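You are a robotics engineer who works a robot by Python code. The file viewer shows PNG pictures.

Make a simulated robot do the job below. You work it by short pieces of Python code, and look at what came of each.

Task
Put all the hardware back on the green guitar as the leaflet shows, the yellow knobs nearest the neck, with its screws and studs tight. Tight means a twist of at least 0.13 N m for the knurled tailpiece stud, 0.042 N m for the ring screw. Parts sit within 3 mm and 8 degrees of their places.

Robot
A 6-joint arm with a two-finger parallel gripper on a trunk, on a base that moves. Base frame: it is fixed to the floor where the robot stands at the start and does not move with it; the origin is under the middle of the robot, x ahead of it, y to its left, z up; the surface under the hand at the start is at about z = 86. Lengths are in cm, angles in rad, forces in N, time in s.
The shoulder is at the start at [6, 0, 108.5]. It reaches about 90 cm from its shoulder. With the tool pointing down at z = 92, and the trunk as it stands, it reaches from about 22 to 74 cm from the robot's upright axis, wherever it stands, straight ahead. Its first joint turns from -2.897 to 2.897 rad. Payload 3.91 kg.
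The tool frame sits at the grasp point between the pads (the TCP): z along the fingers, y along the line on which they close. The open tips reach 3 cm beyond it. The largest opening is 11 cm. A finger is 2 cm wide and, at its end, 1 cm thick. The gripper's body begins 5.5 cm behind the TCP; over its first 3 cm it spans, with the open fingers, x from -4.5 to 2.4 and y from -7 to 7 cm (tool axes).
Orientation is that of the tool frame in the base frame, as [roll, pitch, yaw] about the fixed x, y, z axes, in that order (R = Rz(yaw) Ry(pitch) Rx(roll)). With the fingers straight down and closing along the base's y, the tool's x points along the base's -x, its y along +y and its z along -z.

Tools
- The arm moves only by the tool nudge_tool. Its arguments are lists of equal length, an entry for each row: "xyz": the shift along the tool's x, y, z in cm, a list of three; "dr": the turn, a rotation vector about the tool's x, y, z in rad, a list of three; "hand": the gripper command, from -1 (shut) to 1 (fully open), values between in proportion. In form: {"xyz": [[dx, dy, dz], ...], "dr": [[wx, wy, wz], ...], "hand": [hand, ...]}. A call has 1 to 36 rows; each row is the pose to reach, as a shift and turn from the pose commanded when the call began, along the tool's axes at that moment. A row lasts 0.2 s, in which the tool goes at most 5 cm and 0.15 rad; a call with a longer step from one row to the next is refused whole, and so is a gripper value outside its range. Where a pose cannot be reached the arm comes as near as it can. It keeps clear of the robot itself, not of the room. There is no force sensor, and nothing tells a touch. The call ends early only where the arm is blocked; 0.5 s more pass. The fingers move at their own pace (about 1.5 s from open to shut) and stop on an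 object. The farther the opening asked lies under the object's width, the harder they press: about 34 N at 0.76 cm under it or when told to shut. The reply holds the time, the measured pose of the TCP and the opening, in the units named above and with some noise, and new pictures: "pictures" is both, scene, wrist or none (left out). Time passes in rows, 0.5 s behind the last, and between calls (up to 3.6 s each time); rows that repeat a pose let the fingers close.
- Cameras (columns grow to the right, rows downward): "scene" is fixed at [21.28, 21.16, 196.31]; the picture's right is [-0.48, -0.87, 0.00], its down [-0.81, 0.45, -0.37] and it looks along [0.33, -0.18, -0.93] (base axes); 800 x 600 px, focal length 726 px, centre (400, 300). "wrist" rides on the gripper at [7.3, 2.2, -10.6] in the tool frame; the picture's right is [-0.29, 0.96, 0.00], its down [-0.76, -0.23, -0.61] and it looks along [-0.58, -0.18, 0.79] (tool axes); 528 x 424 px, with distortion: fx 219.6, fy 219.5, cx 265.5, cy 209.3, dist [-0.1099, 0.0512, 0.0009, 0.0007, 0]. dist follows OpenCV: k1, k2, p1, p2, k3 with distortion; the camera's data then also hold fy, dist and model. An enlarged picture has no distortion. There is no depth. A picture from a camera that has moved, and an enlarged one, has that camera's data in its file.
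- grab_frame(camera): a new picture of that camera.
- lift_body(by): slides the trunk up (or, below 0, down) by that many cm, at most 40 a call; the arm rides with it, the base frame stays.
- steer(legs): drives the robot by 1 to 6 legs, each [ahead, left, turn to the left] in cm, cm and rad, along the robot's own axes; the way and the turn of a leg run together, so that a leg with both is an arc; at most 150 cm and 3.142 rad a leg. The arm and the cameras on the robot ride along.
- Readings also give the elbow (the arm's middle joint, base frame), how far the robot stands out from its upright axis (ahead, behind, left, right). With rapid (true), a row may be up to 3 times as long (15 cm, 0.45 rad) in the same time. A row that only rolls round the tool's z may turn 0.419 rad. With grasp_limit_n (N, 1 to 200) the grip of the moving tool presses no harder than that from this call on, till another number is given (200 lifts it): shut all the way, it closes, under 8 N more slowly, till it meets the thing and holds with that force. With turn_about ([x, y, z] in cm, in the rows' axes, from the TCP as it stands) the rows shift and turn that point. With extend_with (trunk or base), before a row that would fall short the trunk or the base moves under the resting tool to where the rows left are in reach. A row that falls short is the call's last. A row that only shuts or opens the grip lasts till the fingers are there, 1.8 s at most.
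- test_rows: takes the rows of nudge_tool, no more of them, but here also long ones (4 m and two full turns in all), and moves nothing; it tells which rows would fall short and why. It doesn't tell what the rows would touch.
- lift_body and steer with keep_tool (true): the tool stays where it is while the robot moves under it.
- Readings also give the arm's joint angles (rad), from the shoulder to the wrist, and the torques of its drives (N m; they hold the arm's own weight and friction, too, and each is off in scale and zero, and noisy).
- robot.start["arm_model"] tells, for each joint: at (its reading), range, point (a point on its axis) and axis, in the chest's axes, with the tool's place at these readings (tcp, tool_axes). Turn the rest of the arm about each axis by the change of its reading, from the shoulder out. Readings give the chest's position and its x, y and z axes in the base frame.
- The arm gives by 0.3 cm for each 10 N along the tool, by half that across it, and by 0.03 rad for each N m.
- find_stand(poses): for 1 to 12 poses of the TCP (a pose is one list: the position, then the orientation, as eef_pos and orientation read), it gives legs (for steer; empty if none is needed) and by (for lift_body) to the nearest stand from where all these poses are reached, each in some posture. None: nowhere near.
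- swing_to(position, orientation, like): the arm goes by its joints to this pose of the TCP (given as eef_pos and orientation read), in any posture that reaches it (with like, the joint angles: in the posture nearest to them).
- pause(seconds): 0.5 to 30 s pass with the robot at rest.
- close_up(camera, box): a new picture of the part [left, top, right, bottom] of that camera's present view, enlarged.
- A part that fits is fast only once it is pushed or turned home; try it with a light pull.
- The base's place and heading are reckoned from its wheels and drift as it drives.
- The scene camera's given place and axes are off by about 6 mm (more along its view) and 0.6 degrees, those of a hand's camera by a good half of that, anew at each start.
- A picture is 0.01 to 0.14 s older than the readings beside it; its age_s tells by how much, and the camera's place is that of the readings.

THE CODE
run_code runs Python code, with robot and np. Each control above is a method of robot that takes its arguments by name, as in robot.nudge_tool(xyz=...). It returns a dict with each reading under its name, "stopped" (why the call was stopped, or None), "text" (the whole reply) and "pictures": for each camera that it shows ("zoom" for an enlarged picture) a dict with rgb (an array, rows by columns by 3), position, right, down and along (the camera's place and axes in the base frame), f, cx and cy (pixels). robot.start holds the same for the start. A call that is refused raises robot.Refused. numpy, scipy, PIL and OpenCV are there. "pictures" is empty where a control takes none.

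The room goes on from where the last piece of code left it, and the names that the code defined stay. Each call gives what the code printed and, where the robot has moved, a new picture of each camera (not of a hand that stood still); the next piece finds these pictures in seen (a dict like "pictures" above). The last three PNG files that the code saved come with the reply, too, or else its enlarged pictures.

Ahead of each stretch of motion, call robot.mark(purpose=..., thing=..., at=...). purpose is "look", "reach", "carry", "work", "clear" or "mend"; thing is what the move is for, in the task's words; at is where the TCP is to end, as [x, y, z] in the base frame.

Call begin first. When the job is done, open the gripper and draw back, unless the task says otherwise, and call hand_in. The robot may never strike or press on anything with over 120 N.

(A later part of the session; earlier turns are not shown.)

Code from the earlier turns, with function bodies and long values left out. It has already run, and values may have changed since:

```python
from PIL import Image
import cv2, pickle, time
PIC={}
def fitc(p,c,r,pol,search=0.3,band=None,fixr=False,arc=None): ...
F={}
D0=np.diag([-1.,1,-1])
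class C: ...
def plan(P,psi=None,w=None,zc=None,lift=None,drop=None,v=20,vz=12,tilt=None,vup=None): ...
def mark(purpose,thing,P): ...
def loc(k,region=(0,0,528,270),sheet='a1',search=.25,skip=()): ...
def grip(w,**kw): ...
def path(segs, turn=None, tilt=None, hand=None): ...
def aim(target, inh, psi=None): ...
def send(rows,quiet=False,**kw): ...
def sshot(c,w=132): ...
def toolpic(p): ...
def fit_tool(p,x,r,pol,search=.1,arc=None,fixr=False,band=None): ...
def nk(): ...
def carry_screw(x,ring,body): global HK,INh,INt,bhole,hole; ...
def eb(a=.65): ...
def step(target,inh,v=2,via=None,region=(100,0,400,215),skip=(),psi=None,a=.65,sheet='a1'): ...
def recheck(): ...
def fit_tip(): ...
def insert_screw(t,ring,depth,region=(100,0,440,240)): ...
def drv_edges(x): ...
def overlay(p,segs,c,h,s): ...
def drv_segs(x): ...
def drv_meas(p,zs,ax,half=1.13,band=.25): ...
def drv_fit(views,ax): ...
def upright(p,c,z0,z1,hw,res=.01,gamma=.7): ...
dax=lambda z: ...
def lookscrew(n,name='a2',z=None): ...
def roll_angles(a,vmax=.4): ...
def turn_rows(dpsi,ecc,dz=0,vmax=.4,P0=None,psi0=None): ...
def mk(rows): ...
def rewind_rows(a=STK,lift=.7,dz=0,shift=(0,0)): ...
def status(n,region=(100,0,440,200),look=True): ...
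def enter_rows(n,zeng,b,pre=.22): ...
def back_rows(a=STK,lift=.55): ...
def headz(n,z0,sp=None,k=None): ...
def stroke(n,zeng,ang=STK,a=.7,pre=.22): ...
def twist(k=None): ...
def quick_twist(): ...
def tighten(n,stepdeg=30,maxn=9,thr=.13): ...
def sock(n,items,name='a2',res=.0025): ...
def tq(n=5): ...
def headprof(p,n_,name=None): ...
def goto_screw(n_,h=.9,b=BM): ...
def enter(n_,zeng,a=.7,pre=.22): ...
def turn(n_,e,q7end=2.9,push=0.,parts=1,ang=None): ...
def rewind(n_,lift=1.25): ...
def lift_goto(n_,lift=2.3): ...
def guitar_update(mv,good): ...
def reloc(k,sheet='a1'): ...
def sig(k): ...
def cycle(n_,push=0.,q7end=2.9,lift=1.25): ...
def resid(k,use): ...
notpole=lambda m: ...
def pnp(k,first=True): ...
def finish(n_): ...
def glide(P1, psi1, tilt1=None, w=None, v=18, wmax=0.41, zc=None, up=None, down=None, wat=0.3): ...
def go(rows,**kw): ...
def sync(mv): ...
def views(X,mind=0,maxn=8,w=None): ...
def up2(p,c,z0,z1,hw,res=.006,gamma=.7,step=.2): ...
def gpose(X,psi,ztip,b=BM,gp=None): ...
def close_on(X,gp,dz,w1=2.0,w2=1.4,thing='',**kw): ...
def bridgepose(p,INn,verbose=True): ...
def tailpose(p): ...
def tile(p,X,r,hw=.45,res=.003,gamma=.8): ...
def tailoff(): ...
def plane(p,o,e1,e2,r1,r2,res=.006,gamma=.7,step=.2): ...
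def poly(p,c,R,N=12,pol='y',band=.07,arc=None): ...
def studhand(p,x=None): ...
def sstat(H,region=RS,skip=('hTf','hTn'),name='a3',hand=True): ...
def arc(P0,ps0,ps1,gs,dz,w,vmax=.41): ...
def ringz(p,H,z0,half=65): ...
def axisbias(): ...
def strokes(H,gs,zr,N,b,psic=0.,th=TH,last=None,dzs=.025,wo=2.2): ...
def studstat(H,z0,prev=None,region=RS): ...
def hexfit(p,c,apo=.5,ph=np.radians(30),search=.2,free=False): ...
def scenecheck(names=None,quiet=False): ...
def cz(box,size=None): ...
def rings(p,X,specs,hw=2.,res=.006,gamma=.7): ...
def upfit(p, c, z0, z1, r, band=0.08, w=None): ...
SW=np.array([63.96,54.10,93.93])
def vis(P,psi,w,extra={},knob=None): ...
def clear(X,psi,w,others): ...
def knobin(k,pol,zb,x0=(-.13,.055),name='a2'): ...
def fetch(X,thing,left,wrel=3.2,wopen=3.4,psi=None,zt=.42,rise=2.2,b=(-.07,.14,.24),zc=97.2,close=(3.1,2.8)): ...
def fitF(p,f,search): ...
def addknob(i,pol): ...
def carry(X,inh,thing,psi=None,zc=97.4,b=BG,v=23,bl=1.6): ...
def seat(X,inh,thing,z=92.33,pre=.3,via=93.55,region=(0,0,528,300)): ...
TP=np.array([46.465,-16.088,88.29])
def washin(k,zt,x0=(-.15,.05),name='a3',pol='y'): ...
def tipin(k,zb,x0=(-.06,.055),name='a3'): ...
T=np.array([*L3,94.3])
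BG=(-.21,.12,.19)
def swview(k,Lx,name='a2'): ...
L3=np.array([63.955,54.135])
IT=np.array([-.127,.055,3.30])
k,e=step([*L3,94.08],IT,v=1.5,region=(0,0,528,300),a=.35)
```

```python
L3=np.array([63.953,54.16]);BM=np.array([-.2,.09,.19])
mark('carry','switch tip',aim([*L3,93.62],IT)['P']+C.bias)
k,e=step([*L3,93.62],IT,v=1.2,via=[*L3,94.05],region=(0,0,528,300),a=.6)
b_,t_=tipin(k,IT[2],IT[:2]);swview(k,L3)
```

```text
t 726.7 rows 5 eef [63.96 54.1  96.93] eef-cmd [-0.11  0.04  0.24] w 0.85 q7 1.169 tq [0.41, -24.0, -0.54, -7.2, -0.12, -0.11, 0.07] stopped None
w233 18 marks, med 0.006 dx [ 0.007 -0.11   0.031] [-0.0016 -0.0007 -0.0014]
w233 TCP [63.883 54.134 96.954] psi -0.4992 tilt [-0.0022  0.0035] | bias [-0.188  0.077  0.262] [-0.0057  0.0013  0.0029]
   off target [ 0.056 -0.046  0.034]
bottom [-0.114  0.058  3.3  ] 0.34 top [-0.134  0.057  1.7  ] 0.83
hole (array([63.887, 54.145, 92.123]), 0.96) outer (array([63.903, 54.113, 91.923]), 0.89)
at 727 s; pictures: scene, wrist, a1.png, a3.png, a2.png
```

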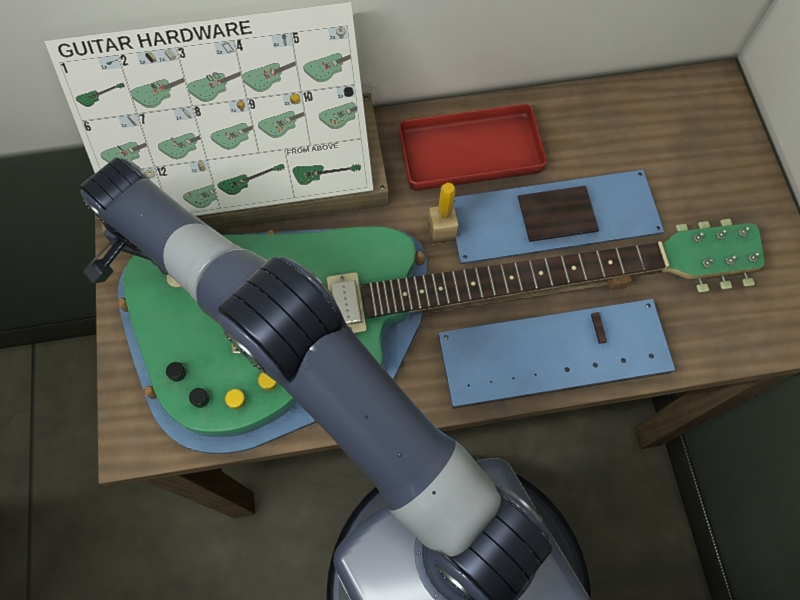

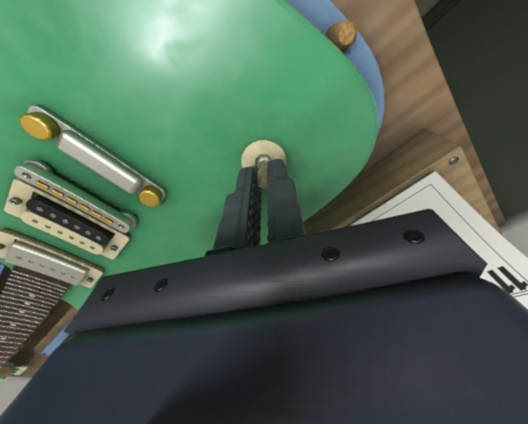

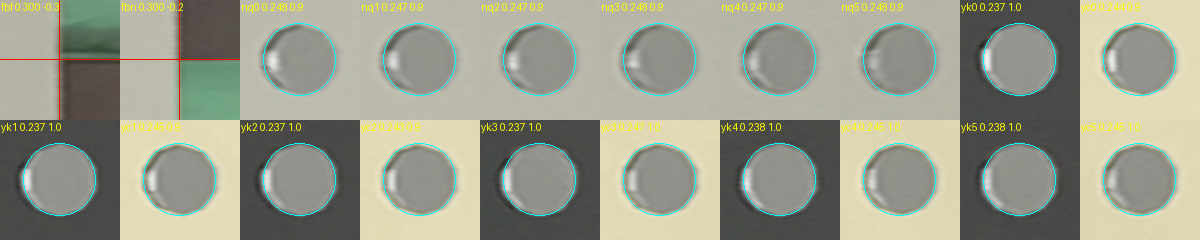

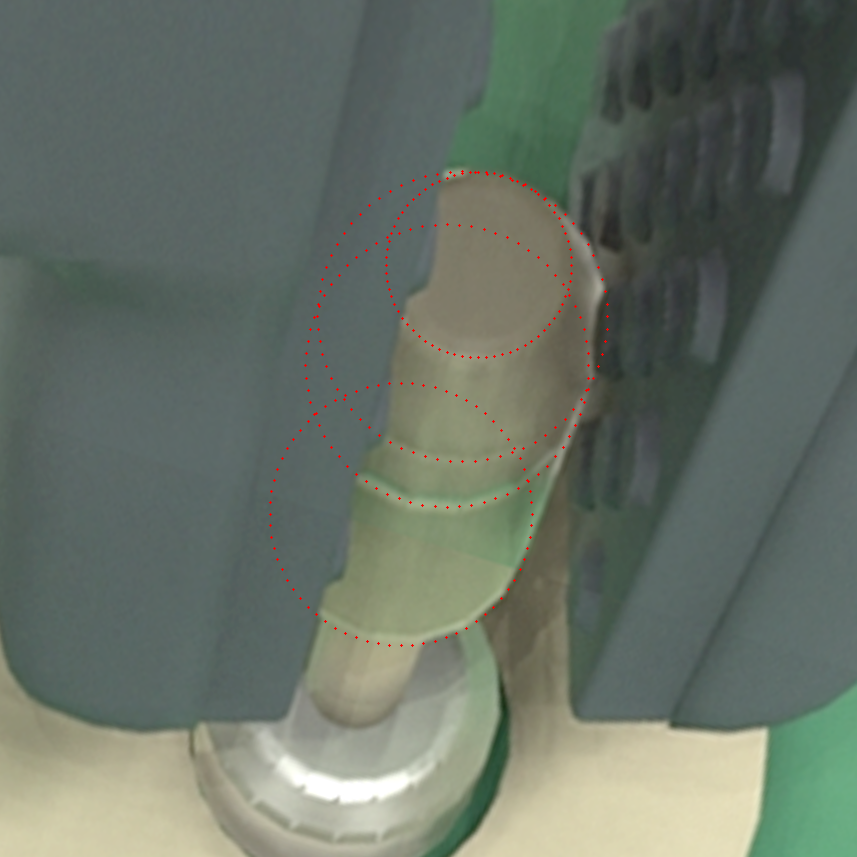

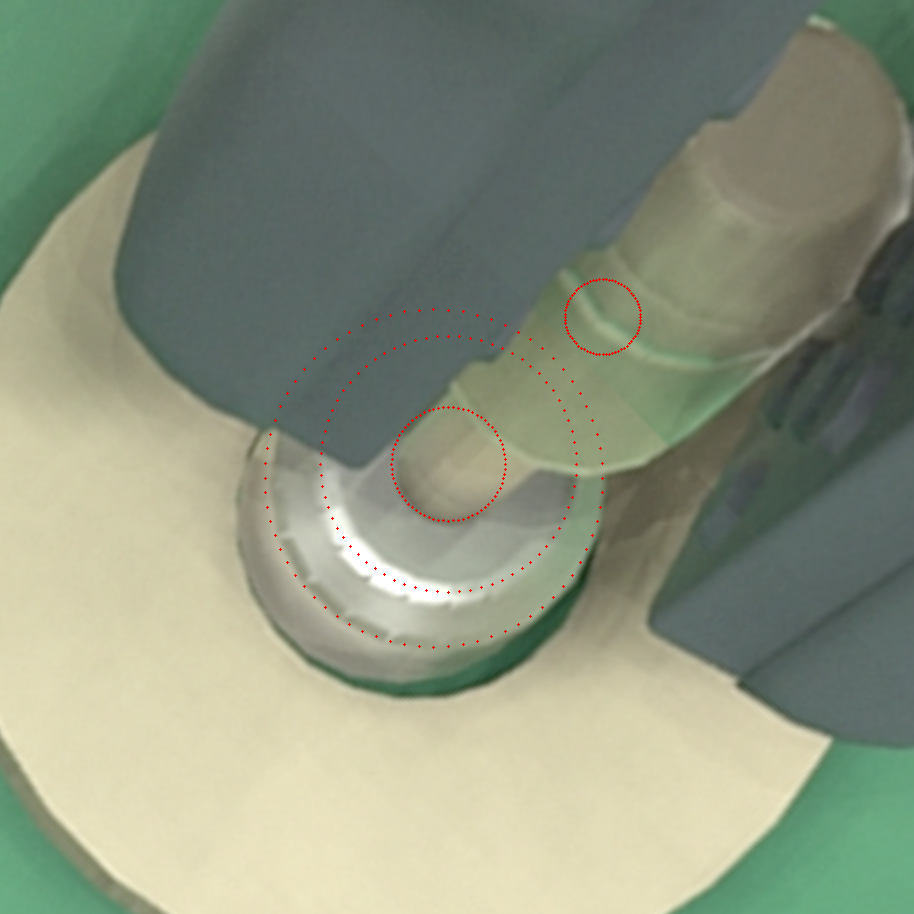

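```python
g=aim([63.965,54.13,92.93-.45],IT);mark('work','switch tip',g['P']+C.bias+[0,0,.45])
r=send(plan(**g,v=2));k=nk();p=loc(k,region=(0,0,528,300))
b_,t_=tipin(k,IT[2],IT[:2]);print('tip bottom',(C.Pt+C.Rt@IT).round(3));swview(k,L3)
```

```text
t 727.8 rows 5 eef [63.92 54.09 96.17] eef-cmd [-0.11  0.01  0.65] w 0.85 q7 1.171 tq [-0.35, -18.39, -0.41, -5.01, 0.07, -0.16, 0.05] stopped None
w234 18 marks, med 0.007 dx [-0.084 -0.09   0.019] [-0.0016  0.0002 -0.0028]
w234 TCP [63.875 54.197 96.136] psi -0.5003 tilt [-0.0013 -0.0002] | bias [-0.152  0.123  0.618] [-0.0048 -0.0024  0.0018]
bottom [-0.117  0.06   3.3  ] 0.81 top [-0.133  0.051  1.7  ] 0.87
tip bottom [64.014 54.18  92.836]
hole (array([63.91 , 54.141, 92.123]), 0.74) outer (array([63.923, 54.121, 91.923]), 0.83)
at 728 s; pictures: scene, wrist, a1.png, a3.png, a2.png
```

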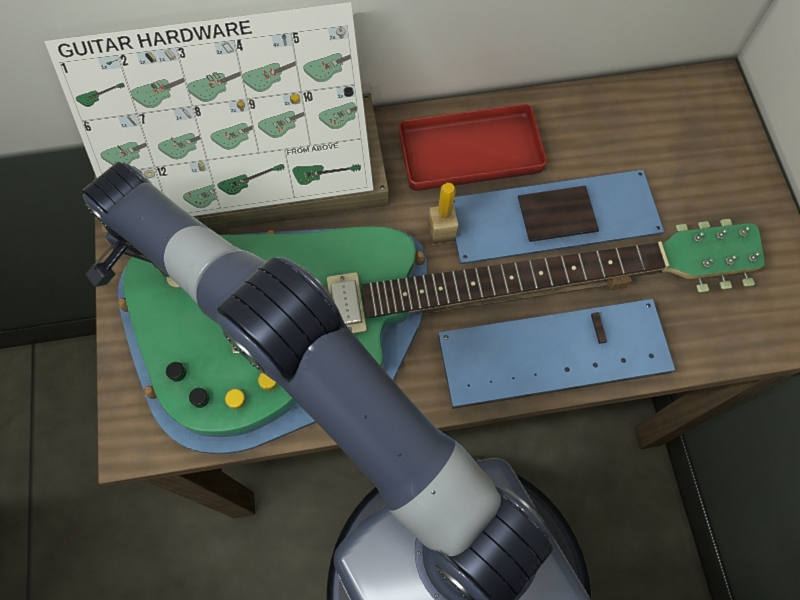

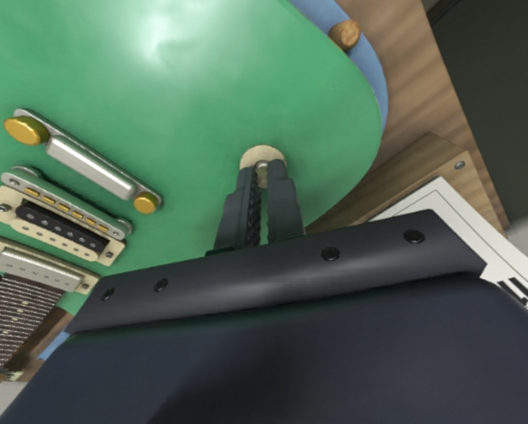

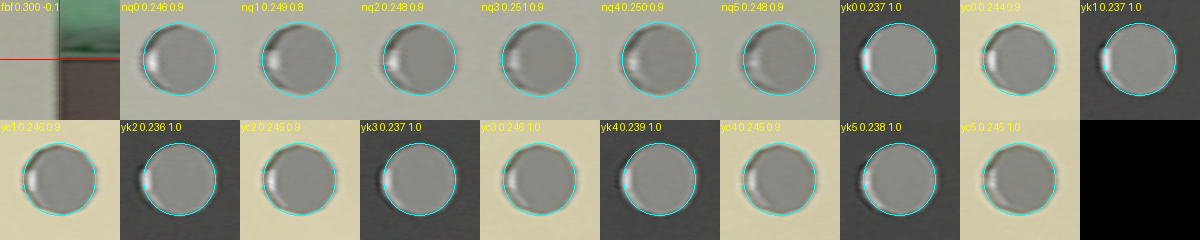

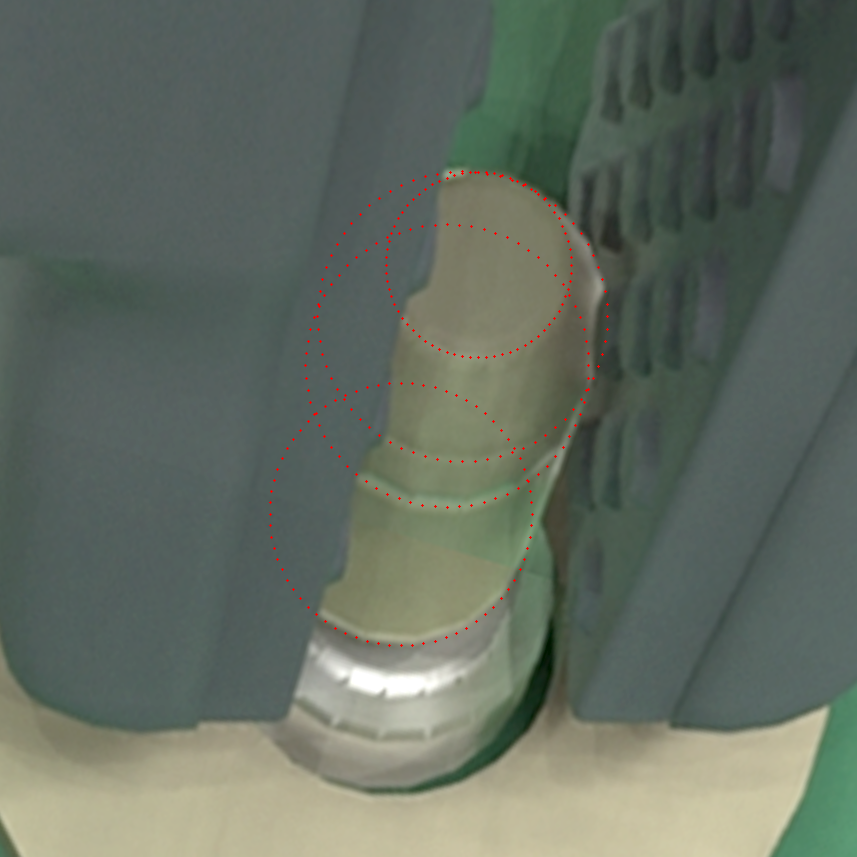

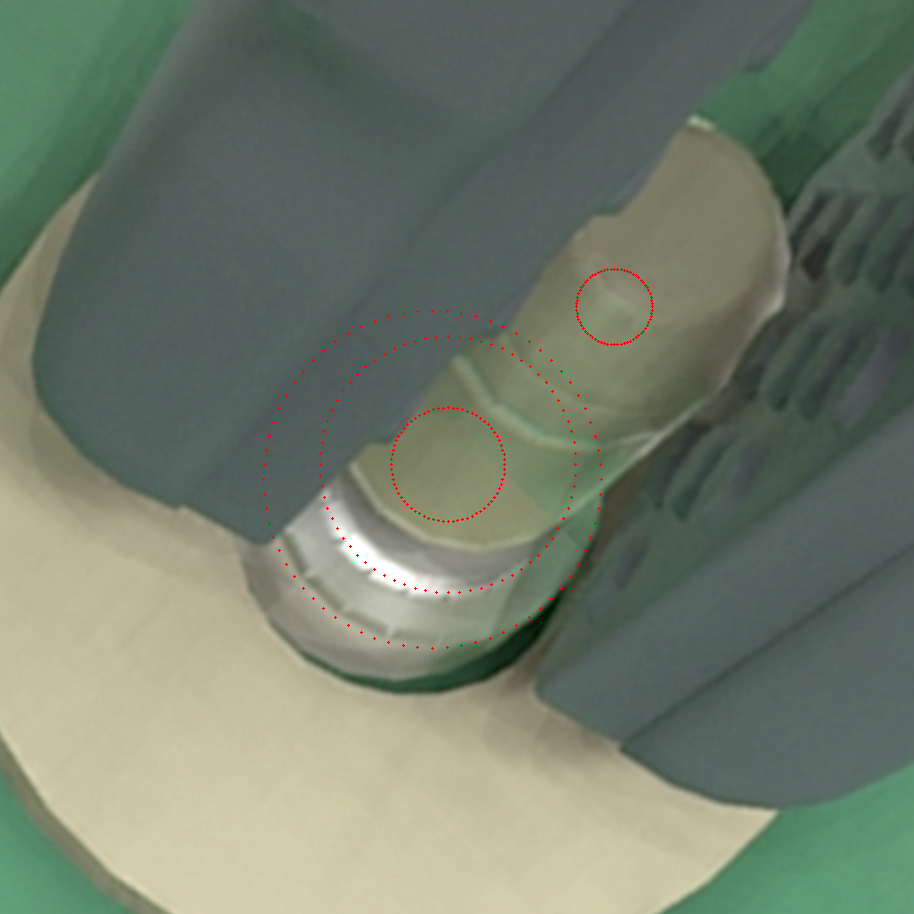

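```python
mark('clear','switch tip',C.P+[0,0,3.4]);grip(2.4)
k=nk();p=loc(k,region=(0,0,528,300))
Lt=np.array([63.96,54.14])
Image.fromarray(np.hstack([rings(p,np.array([*Lt,93.4]),[(Lt,.48,92.9),(Lt,.48,93.9),(Lt,.48,94.2),(Lt,.3,94.5),(Lt,.6,92.37)],hw=1.6,res=.004),up2(p,[*Lt,93.5],90.9,95.7,1.6,res=.006)])).save('a2.png')
```

```text
t 728.6 rows 1 eef [63.81 54.25 95.73] eef-cmd [-0.22  0.17  0.21] w 2.43 q7 1.173 tq [0.08, -24.55, -0.41, -6.43, 0.03, 0.01, 0.03] stopped None
w235 17 marks, med 0.007 dx [ 0.031  0.004 -0.007] [-0.0023 -0.0005 -0.0031]
w235 TCP [63.805 54.239 95.723] psi -0.4990 tilt [-0.0025  0.0005] | bias [-0.223  0.166  0.205] [-0.0061 -0.0017  0.0031]
at 729 s; pictures: scene, wrist, a1.png, a2.png
```

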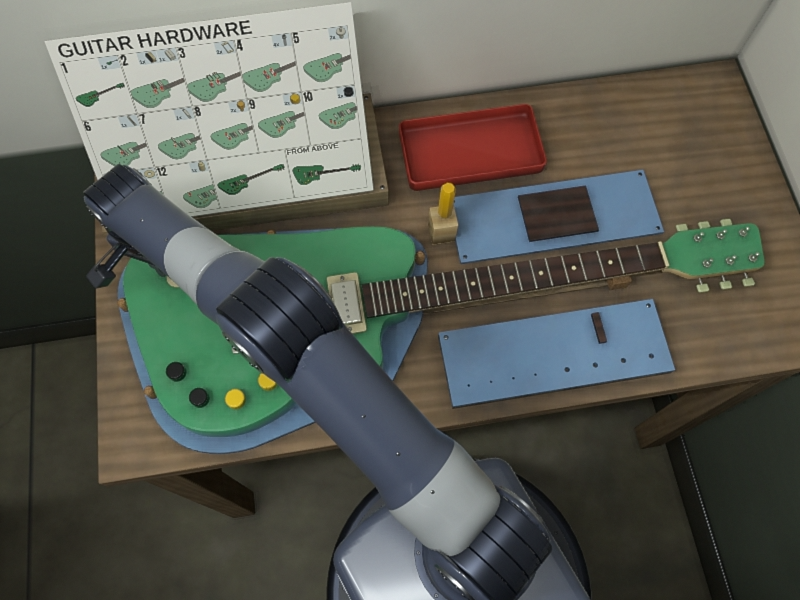

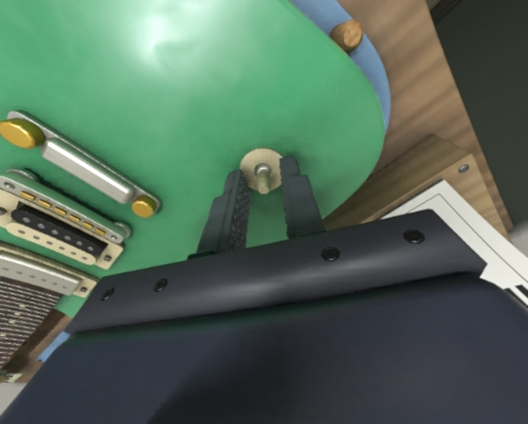

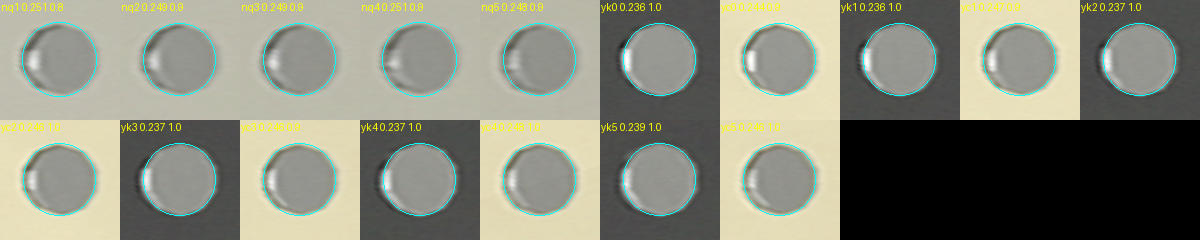

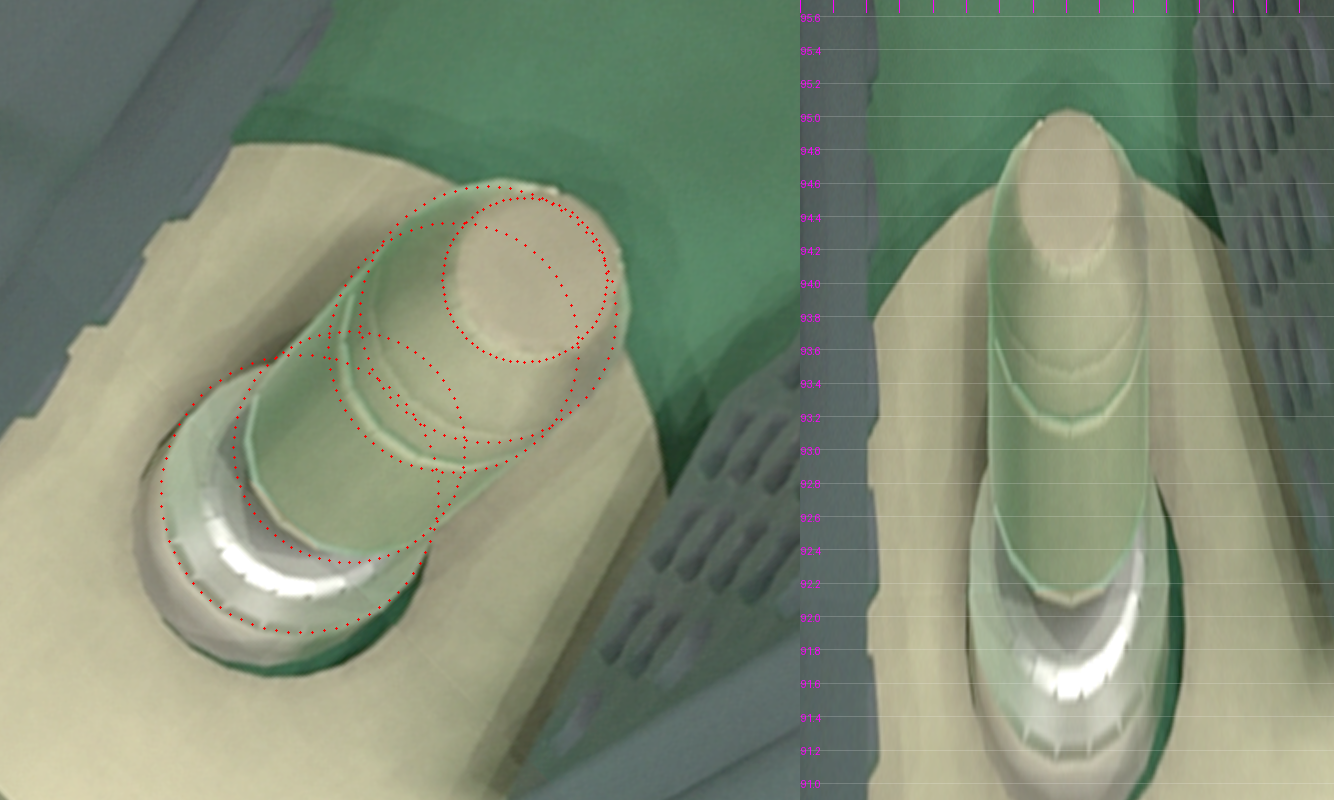

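```python
Pe=np.array([44.,13.,104.]);mark('clear','switch tip',Pe)
r=go(path([(C.P+[0,0,4.],8,1.2),(Pe,23,0)],hand=[(1,.25,11.)]))
a=cz([110,225,310,375]);b=cz([240,245,400,365]);c=cz([150,330,310,450]);d=cz([132,245,232,320])
rs=lambda x:cv2.resize(x,(800,600),interpolation=cv2.INTER_CUBIC)
Image.fromarray(np.vstack([np.hstack([rs(a),rs(b)]),np.hstack([rs(c),rs(d)])])).save('a1.png')
mv=scenecheck([m for m in F if F[m]['on'] and (m[:3] in('dot',) or m[:2] in('nq','yk','yc'))],quiet=True);print(np.mean(list(mv.values()),0),np.abs(list(mv.values())).max())
for n in('kn0','kn1','kn2','kn3','stN','stF'):
    s=sshot(F[n]['X']);q=fitF(s,F[n],0);print(n,(q['c']-F[n]['X']).round(3),round(q['r'],3))
s=sshot(SW);Ls=np.array([63.93,54.105])
Image.fromarray(rings(s,np.array([*Ls,93.]),[(Ls,.48,92.92),(Ls,.48,93.92),(Ls,.48,94.22),(Ls,.3,94.52),([63.875,54.108],1.7,92.123)],hw=2.4,res=.006)).save('a2.png')
```

```text
t 732.8 rows 15 eef [ 44.07  12.98 103.94] eef-cmd [ 0.07 -0.02 -0.06] w 10.98 q7 0.382 tq [-0.14, -6.9, -0.43, -5.62, -0.01, -0.01, 0.05] stopped None
[-0.00165951 -0.00080718] 0.004413372777108293
kn0 [-0.003 -0.002  0.   ] 1.34
kn1 [-0.003 -0.004  0.   ] 1.34
kn2 [-0.003 -0.003  0.   ] 1.336
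kn3 [-0.005 -0.004  0.   ] 1.337
stN [-0.003 -0.003  0.   ] 0.812
stF [-0.007 -0.002  0.   ] 0.814
at 733 s; pictures: scene, wrist, a1.png, a2.png
```

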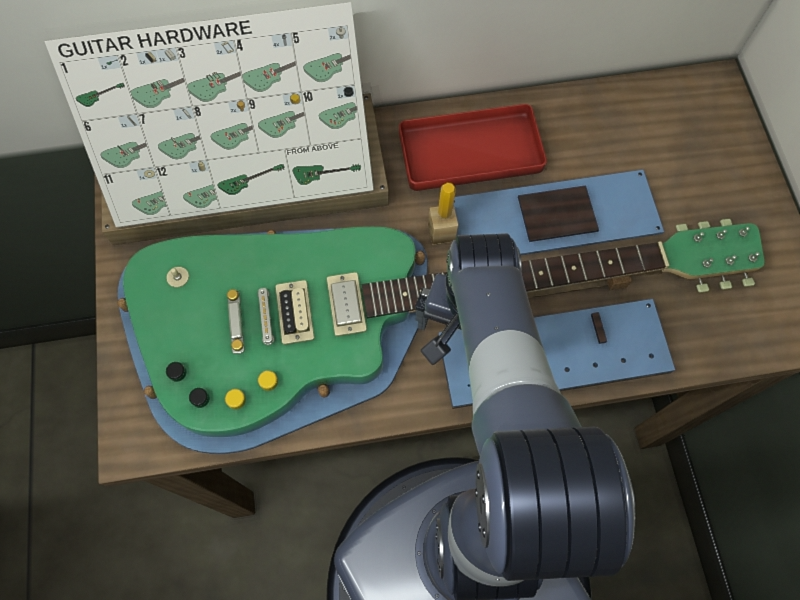

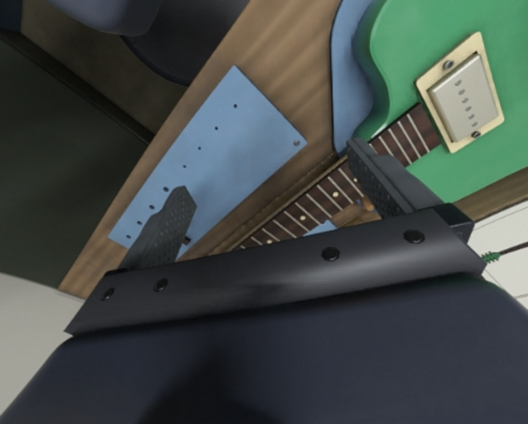

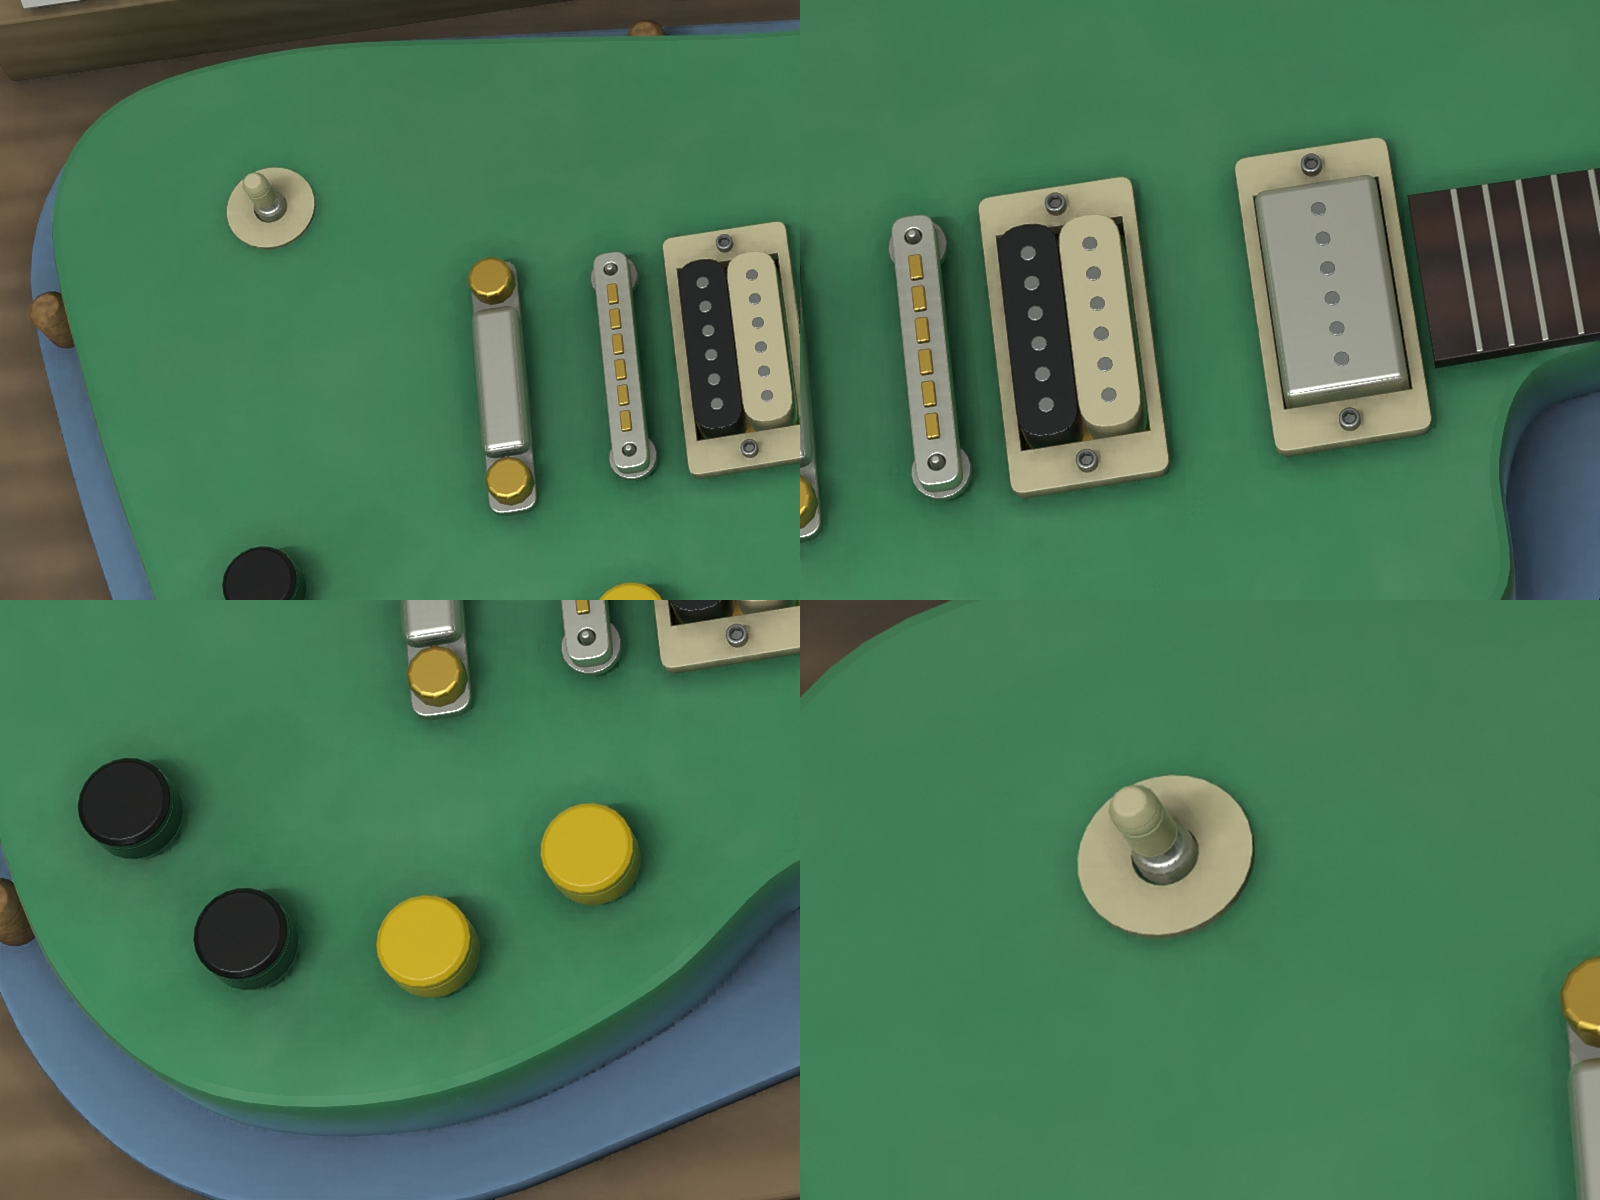

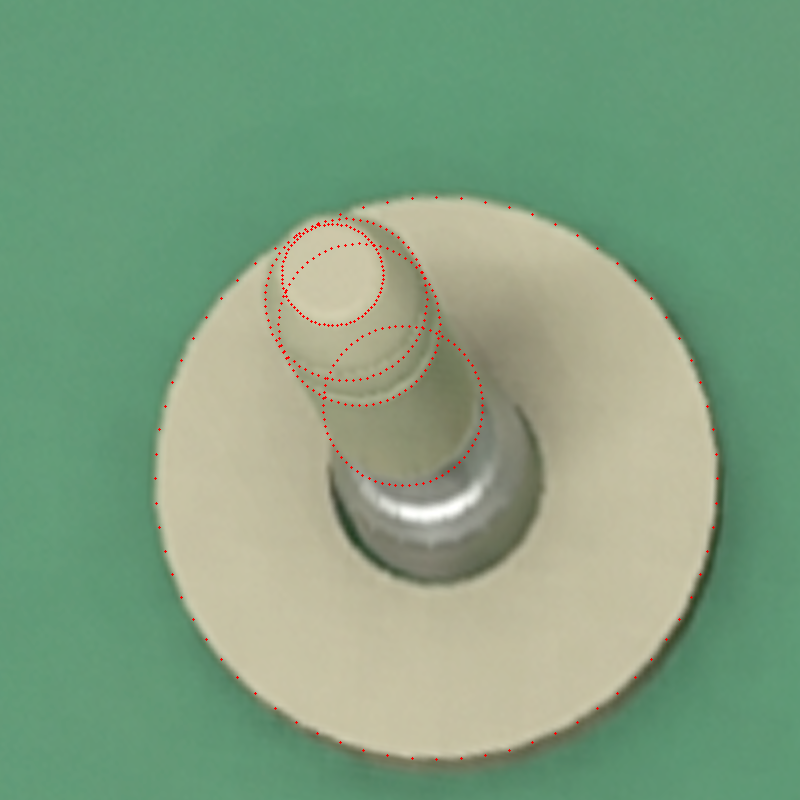

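```python
a=cz([286,155,334,191]);b=cz([212,165,260,201]);c=cz([125,65,189,113]);d=cz([110,205,430,445])
Image.fromarray(np.vstack([np.hstack([rs(a),rs(b)]),np.hstack([rs(c),rs(d)])])).save('a1.png')
```

```text
at 733 s; pictures: a1.png
```

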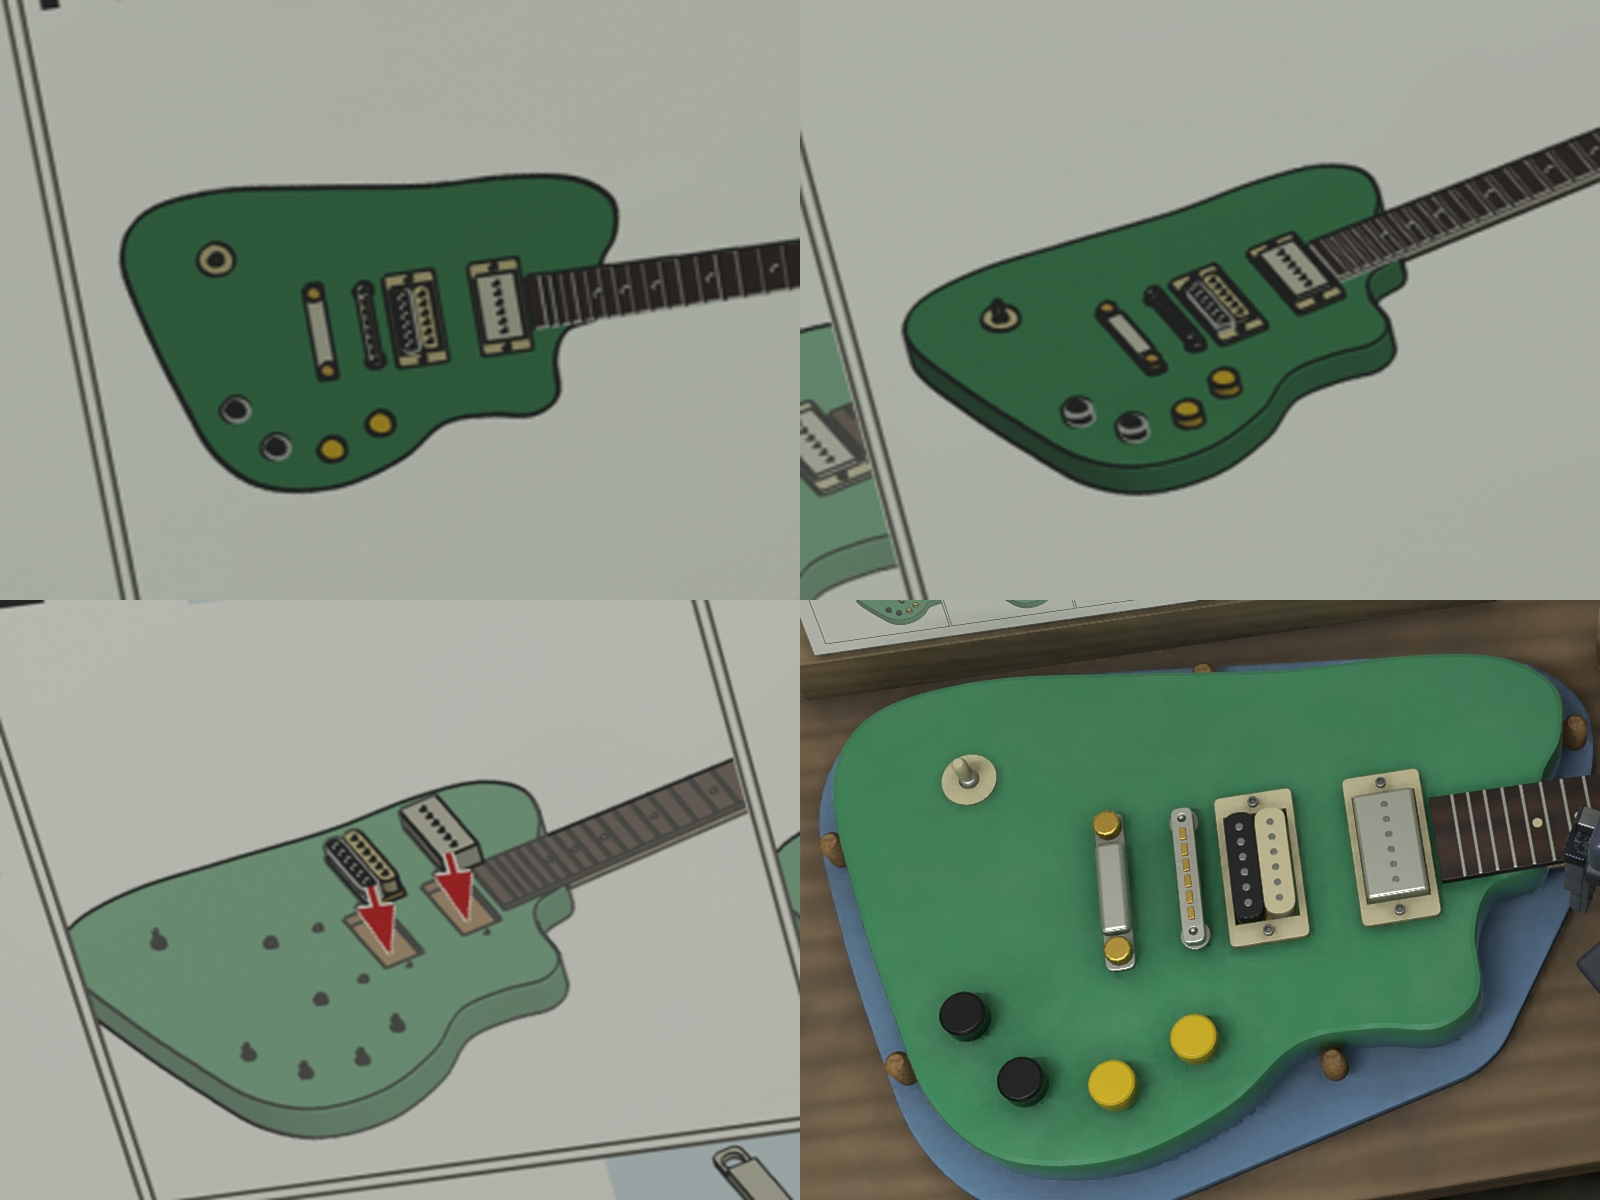

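Request:
hand_in()

```text
Handed in.
```

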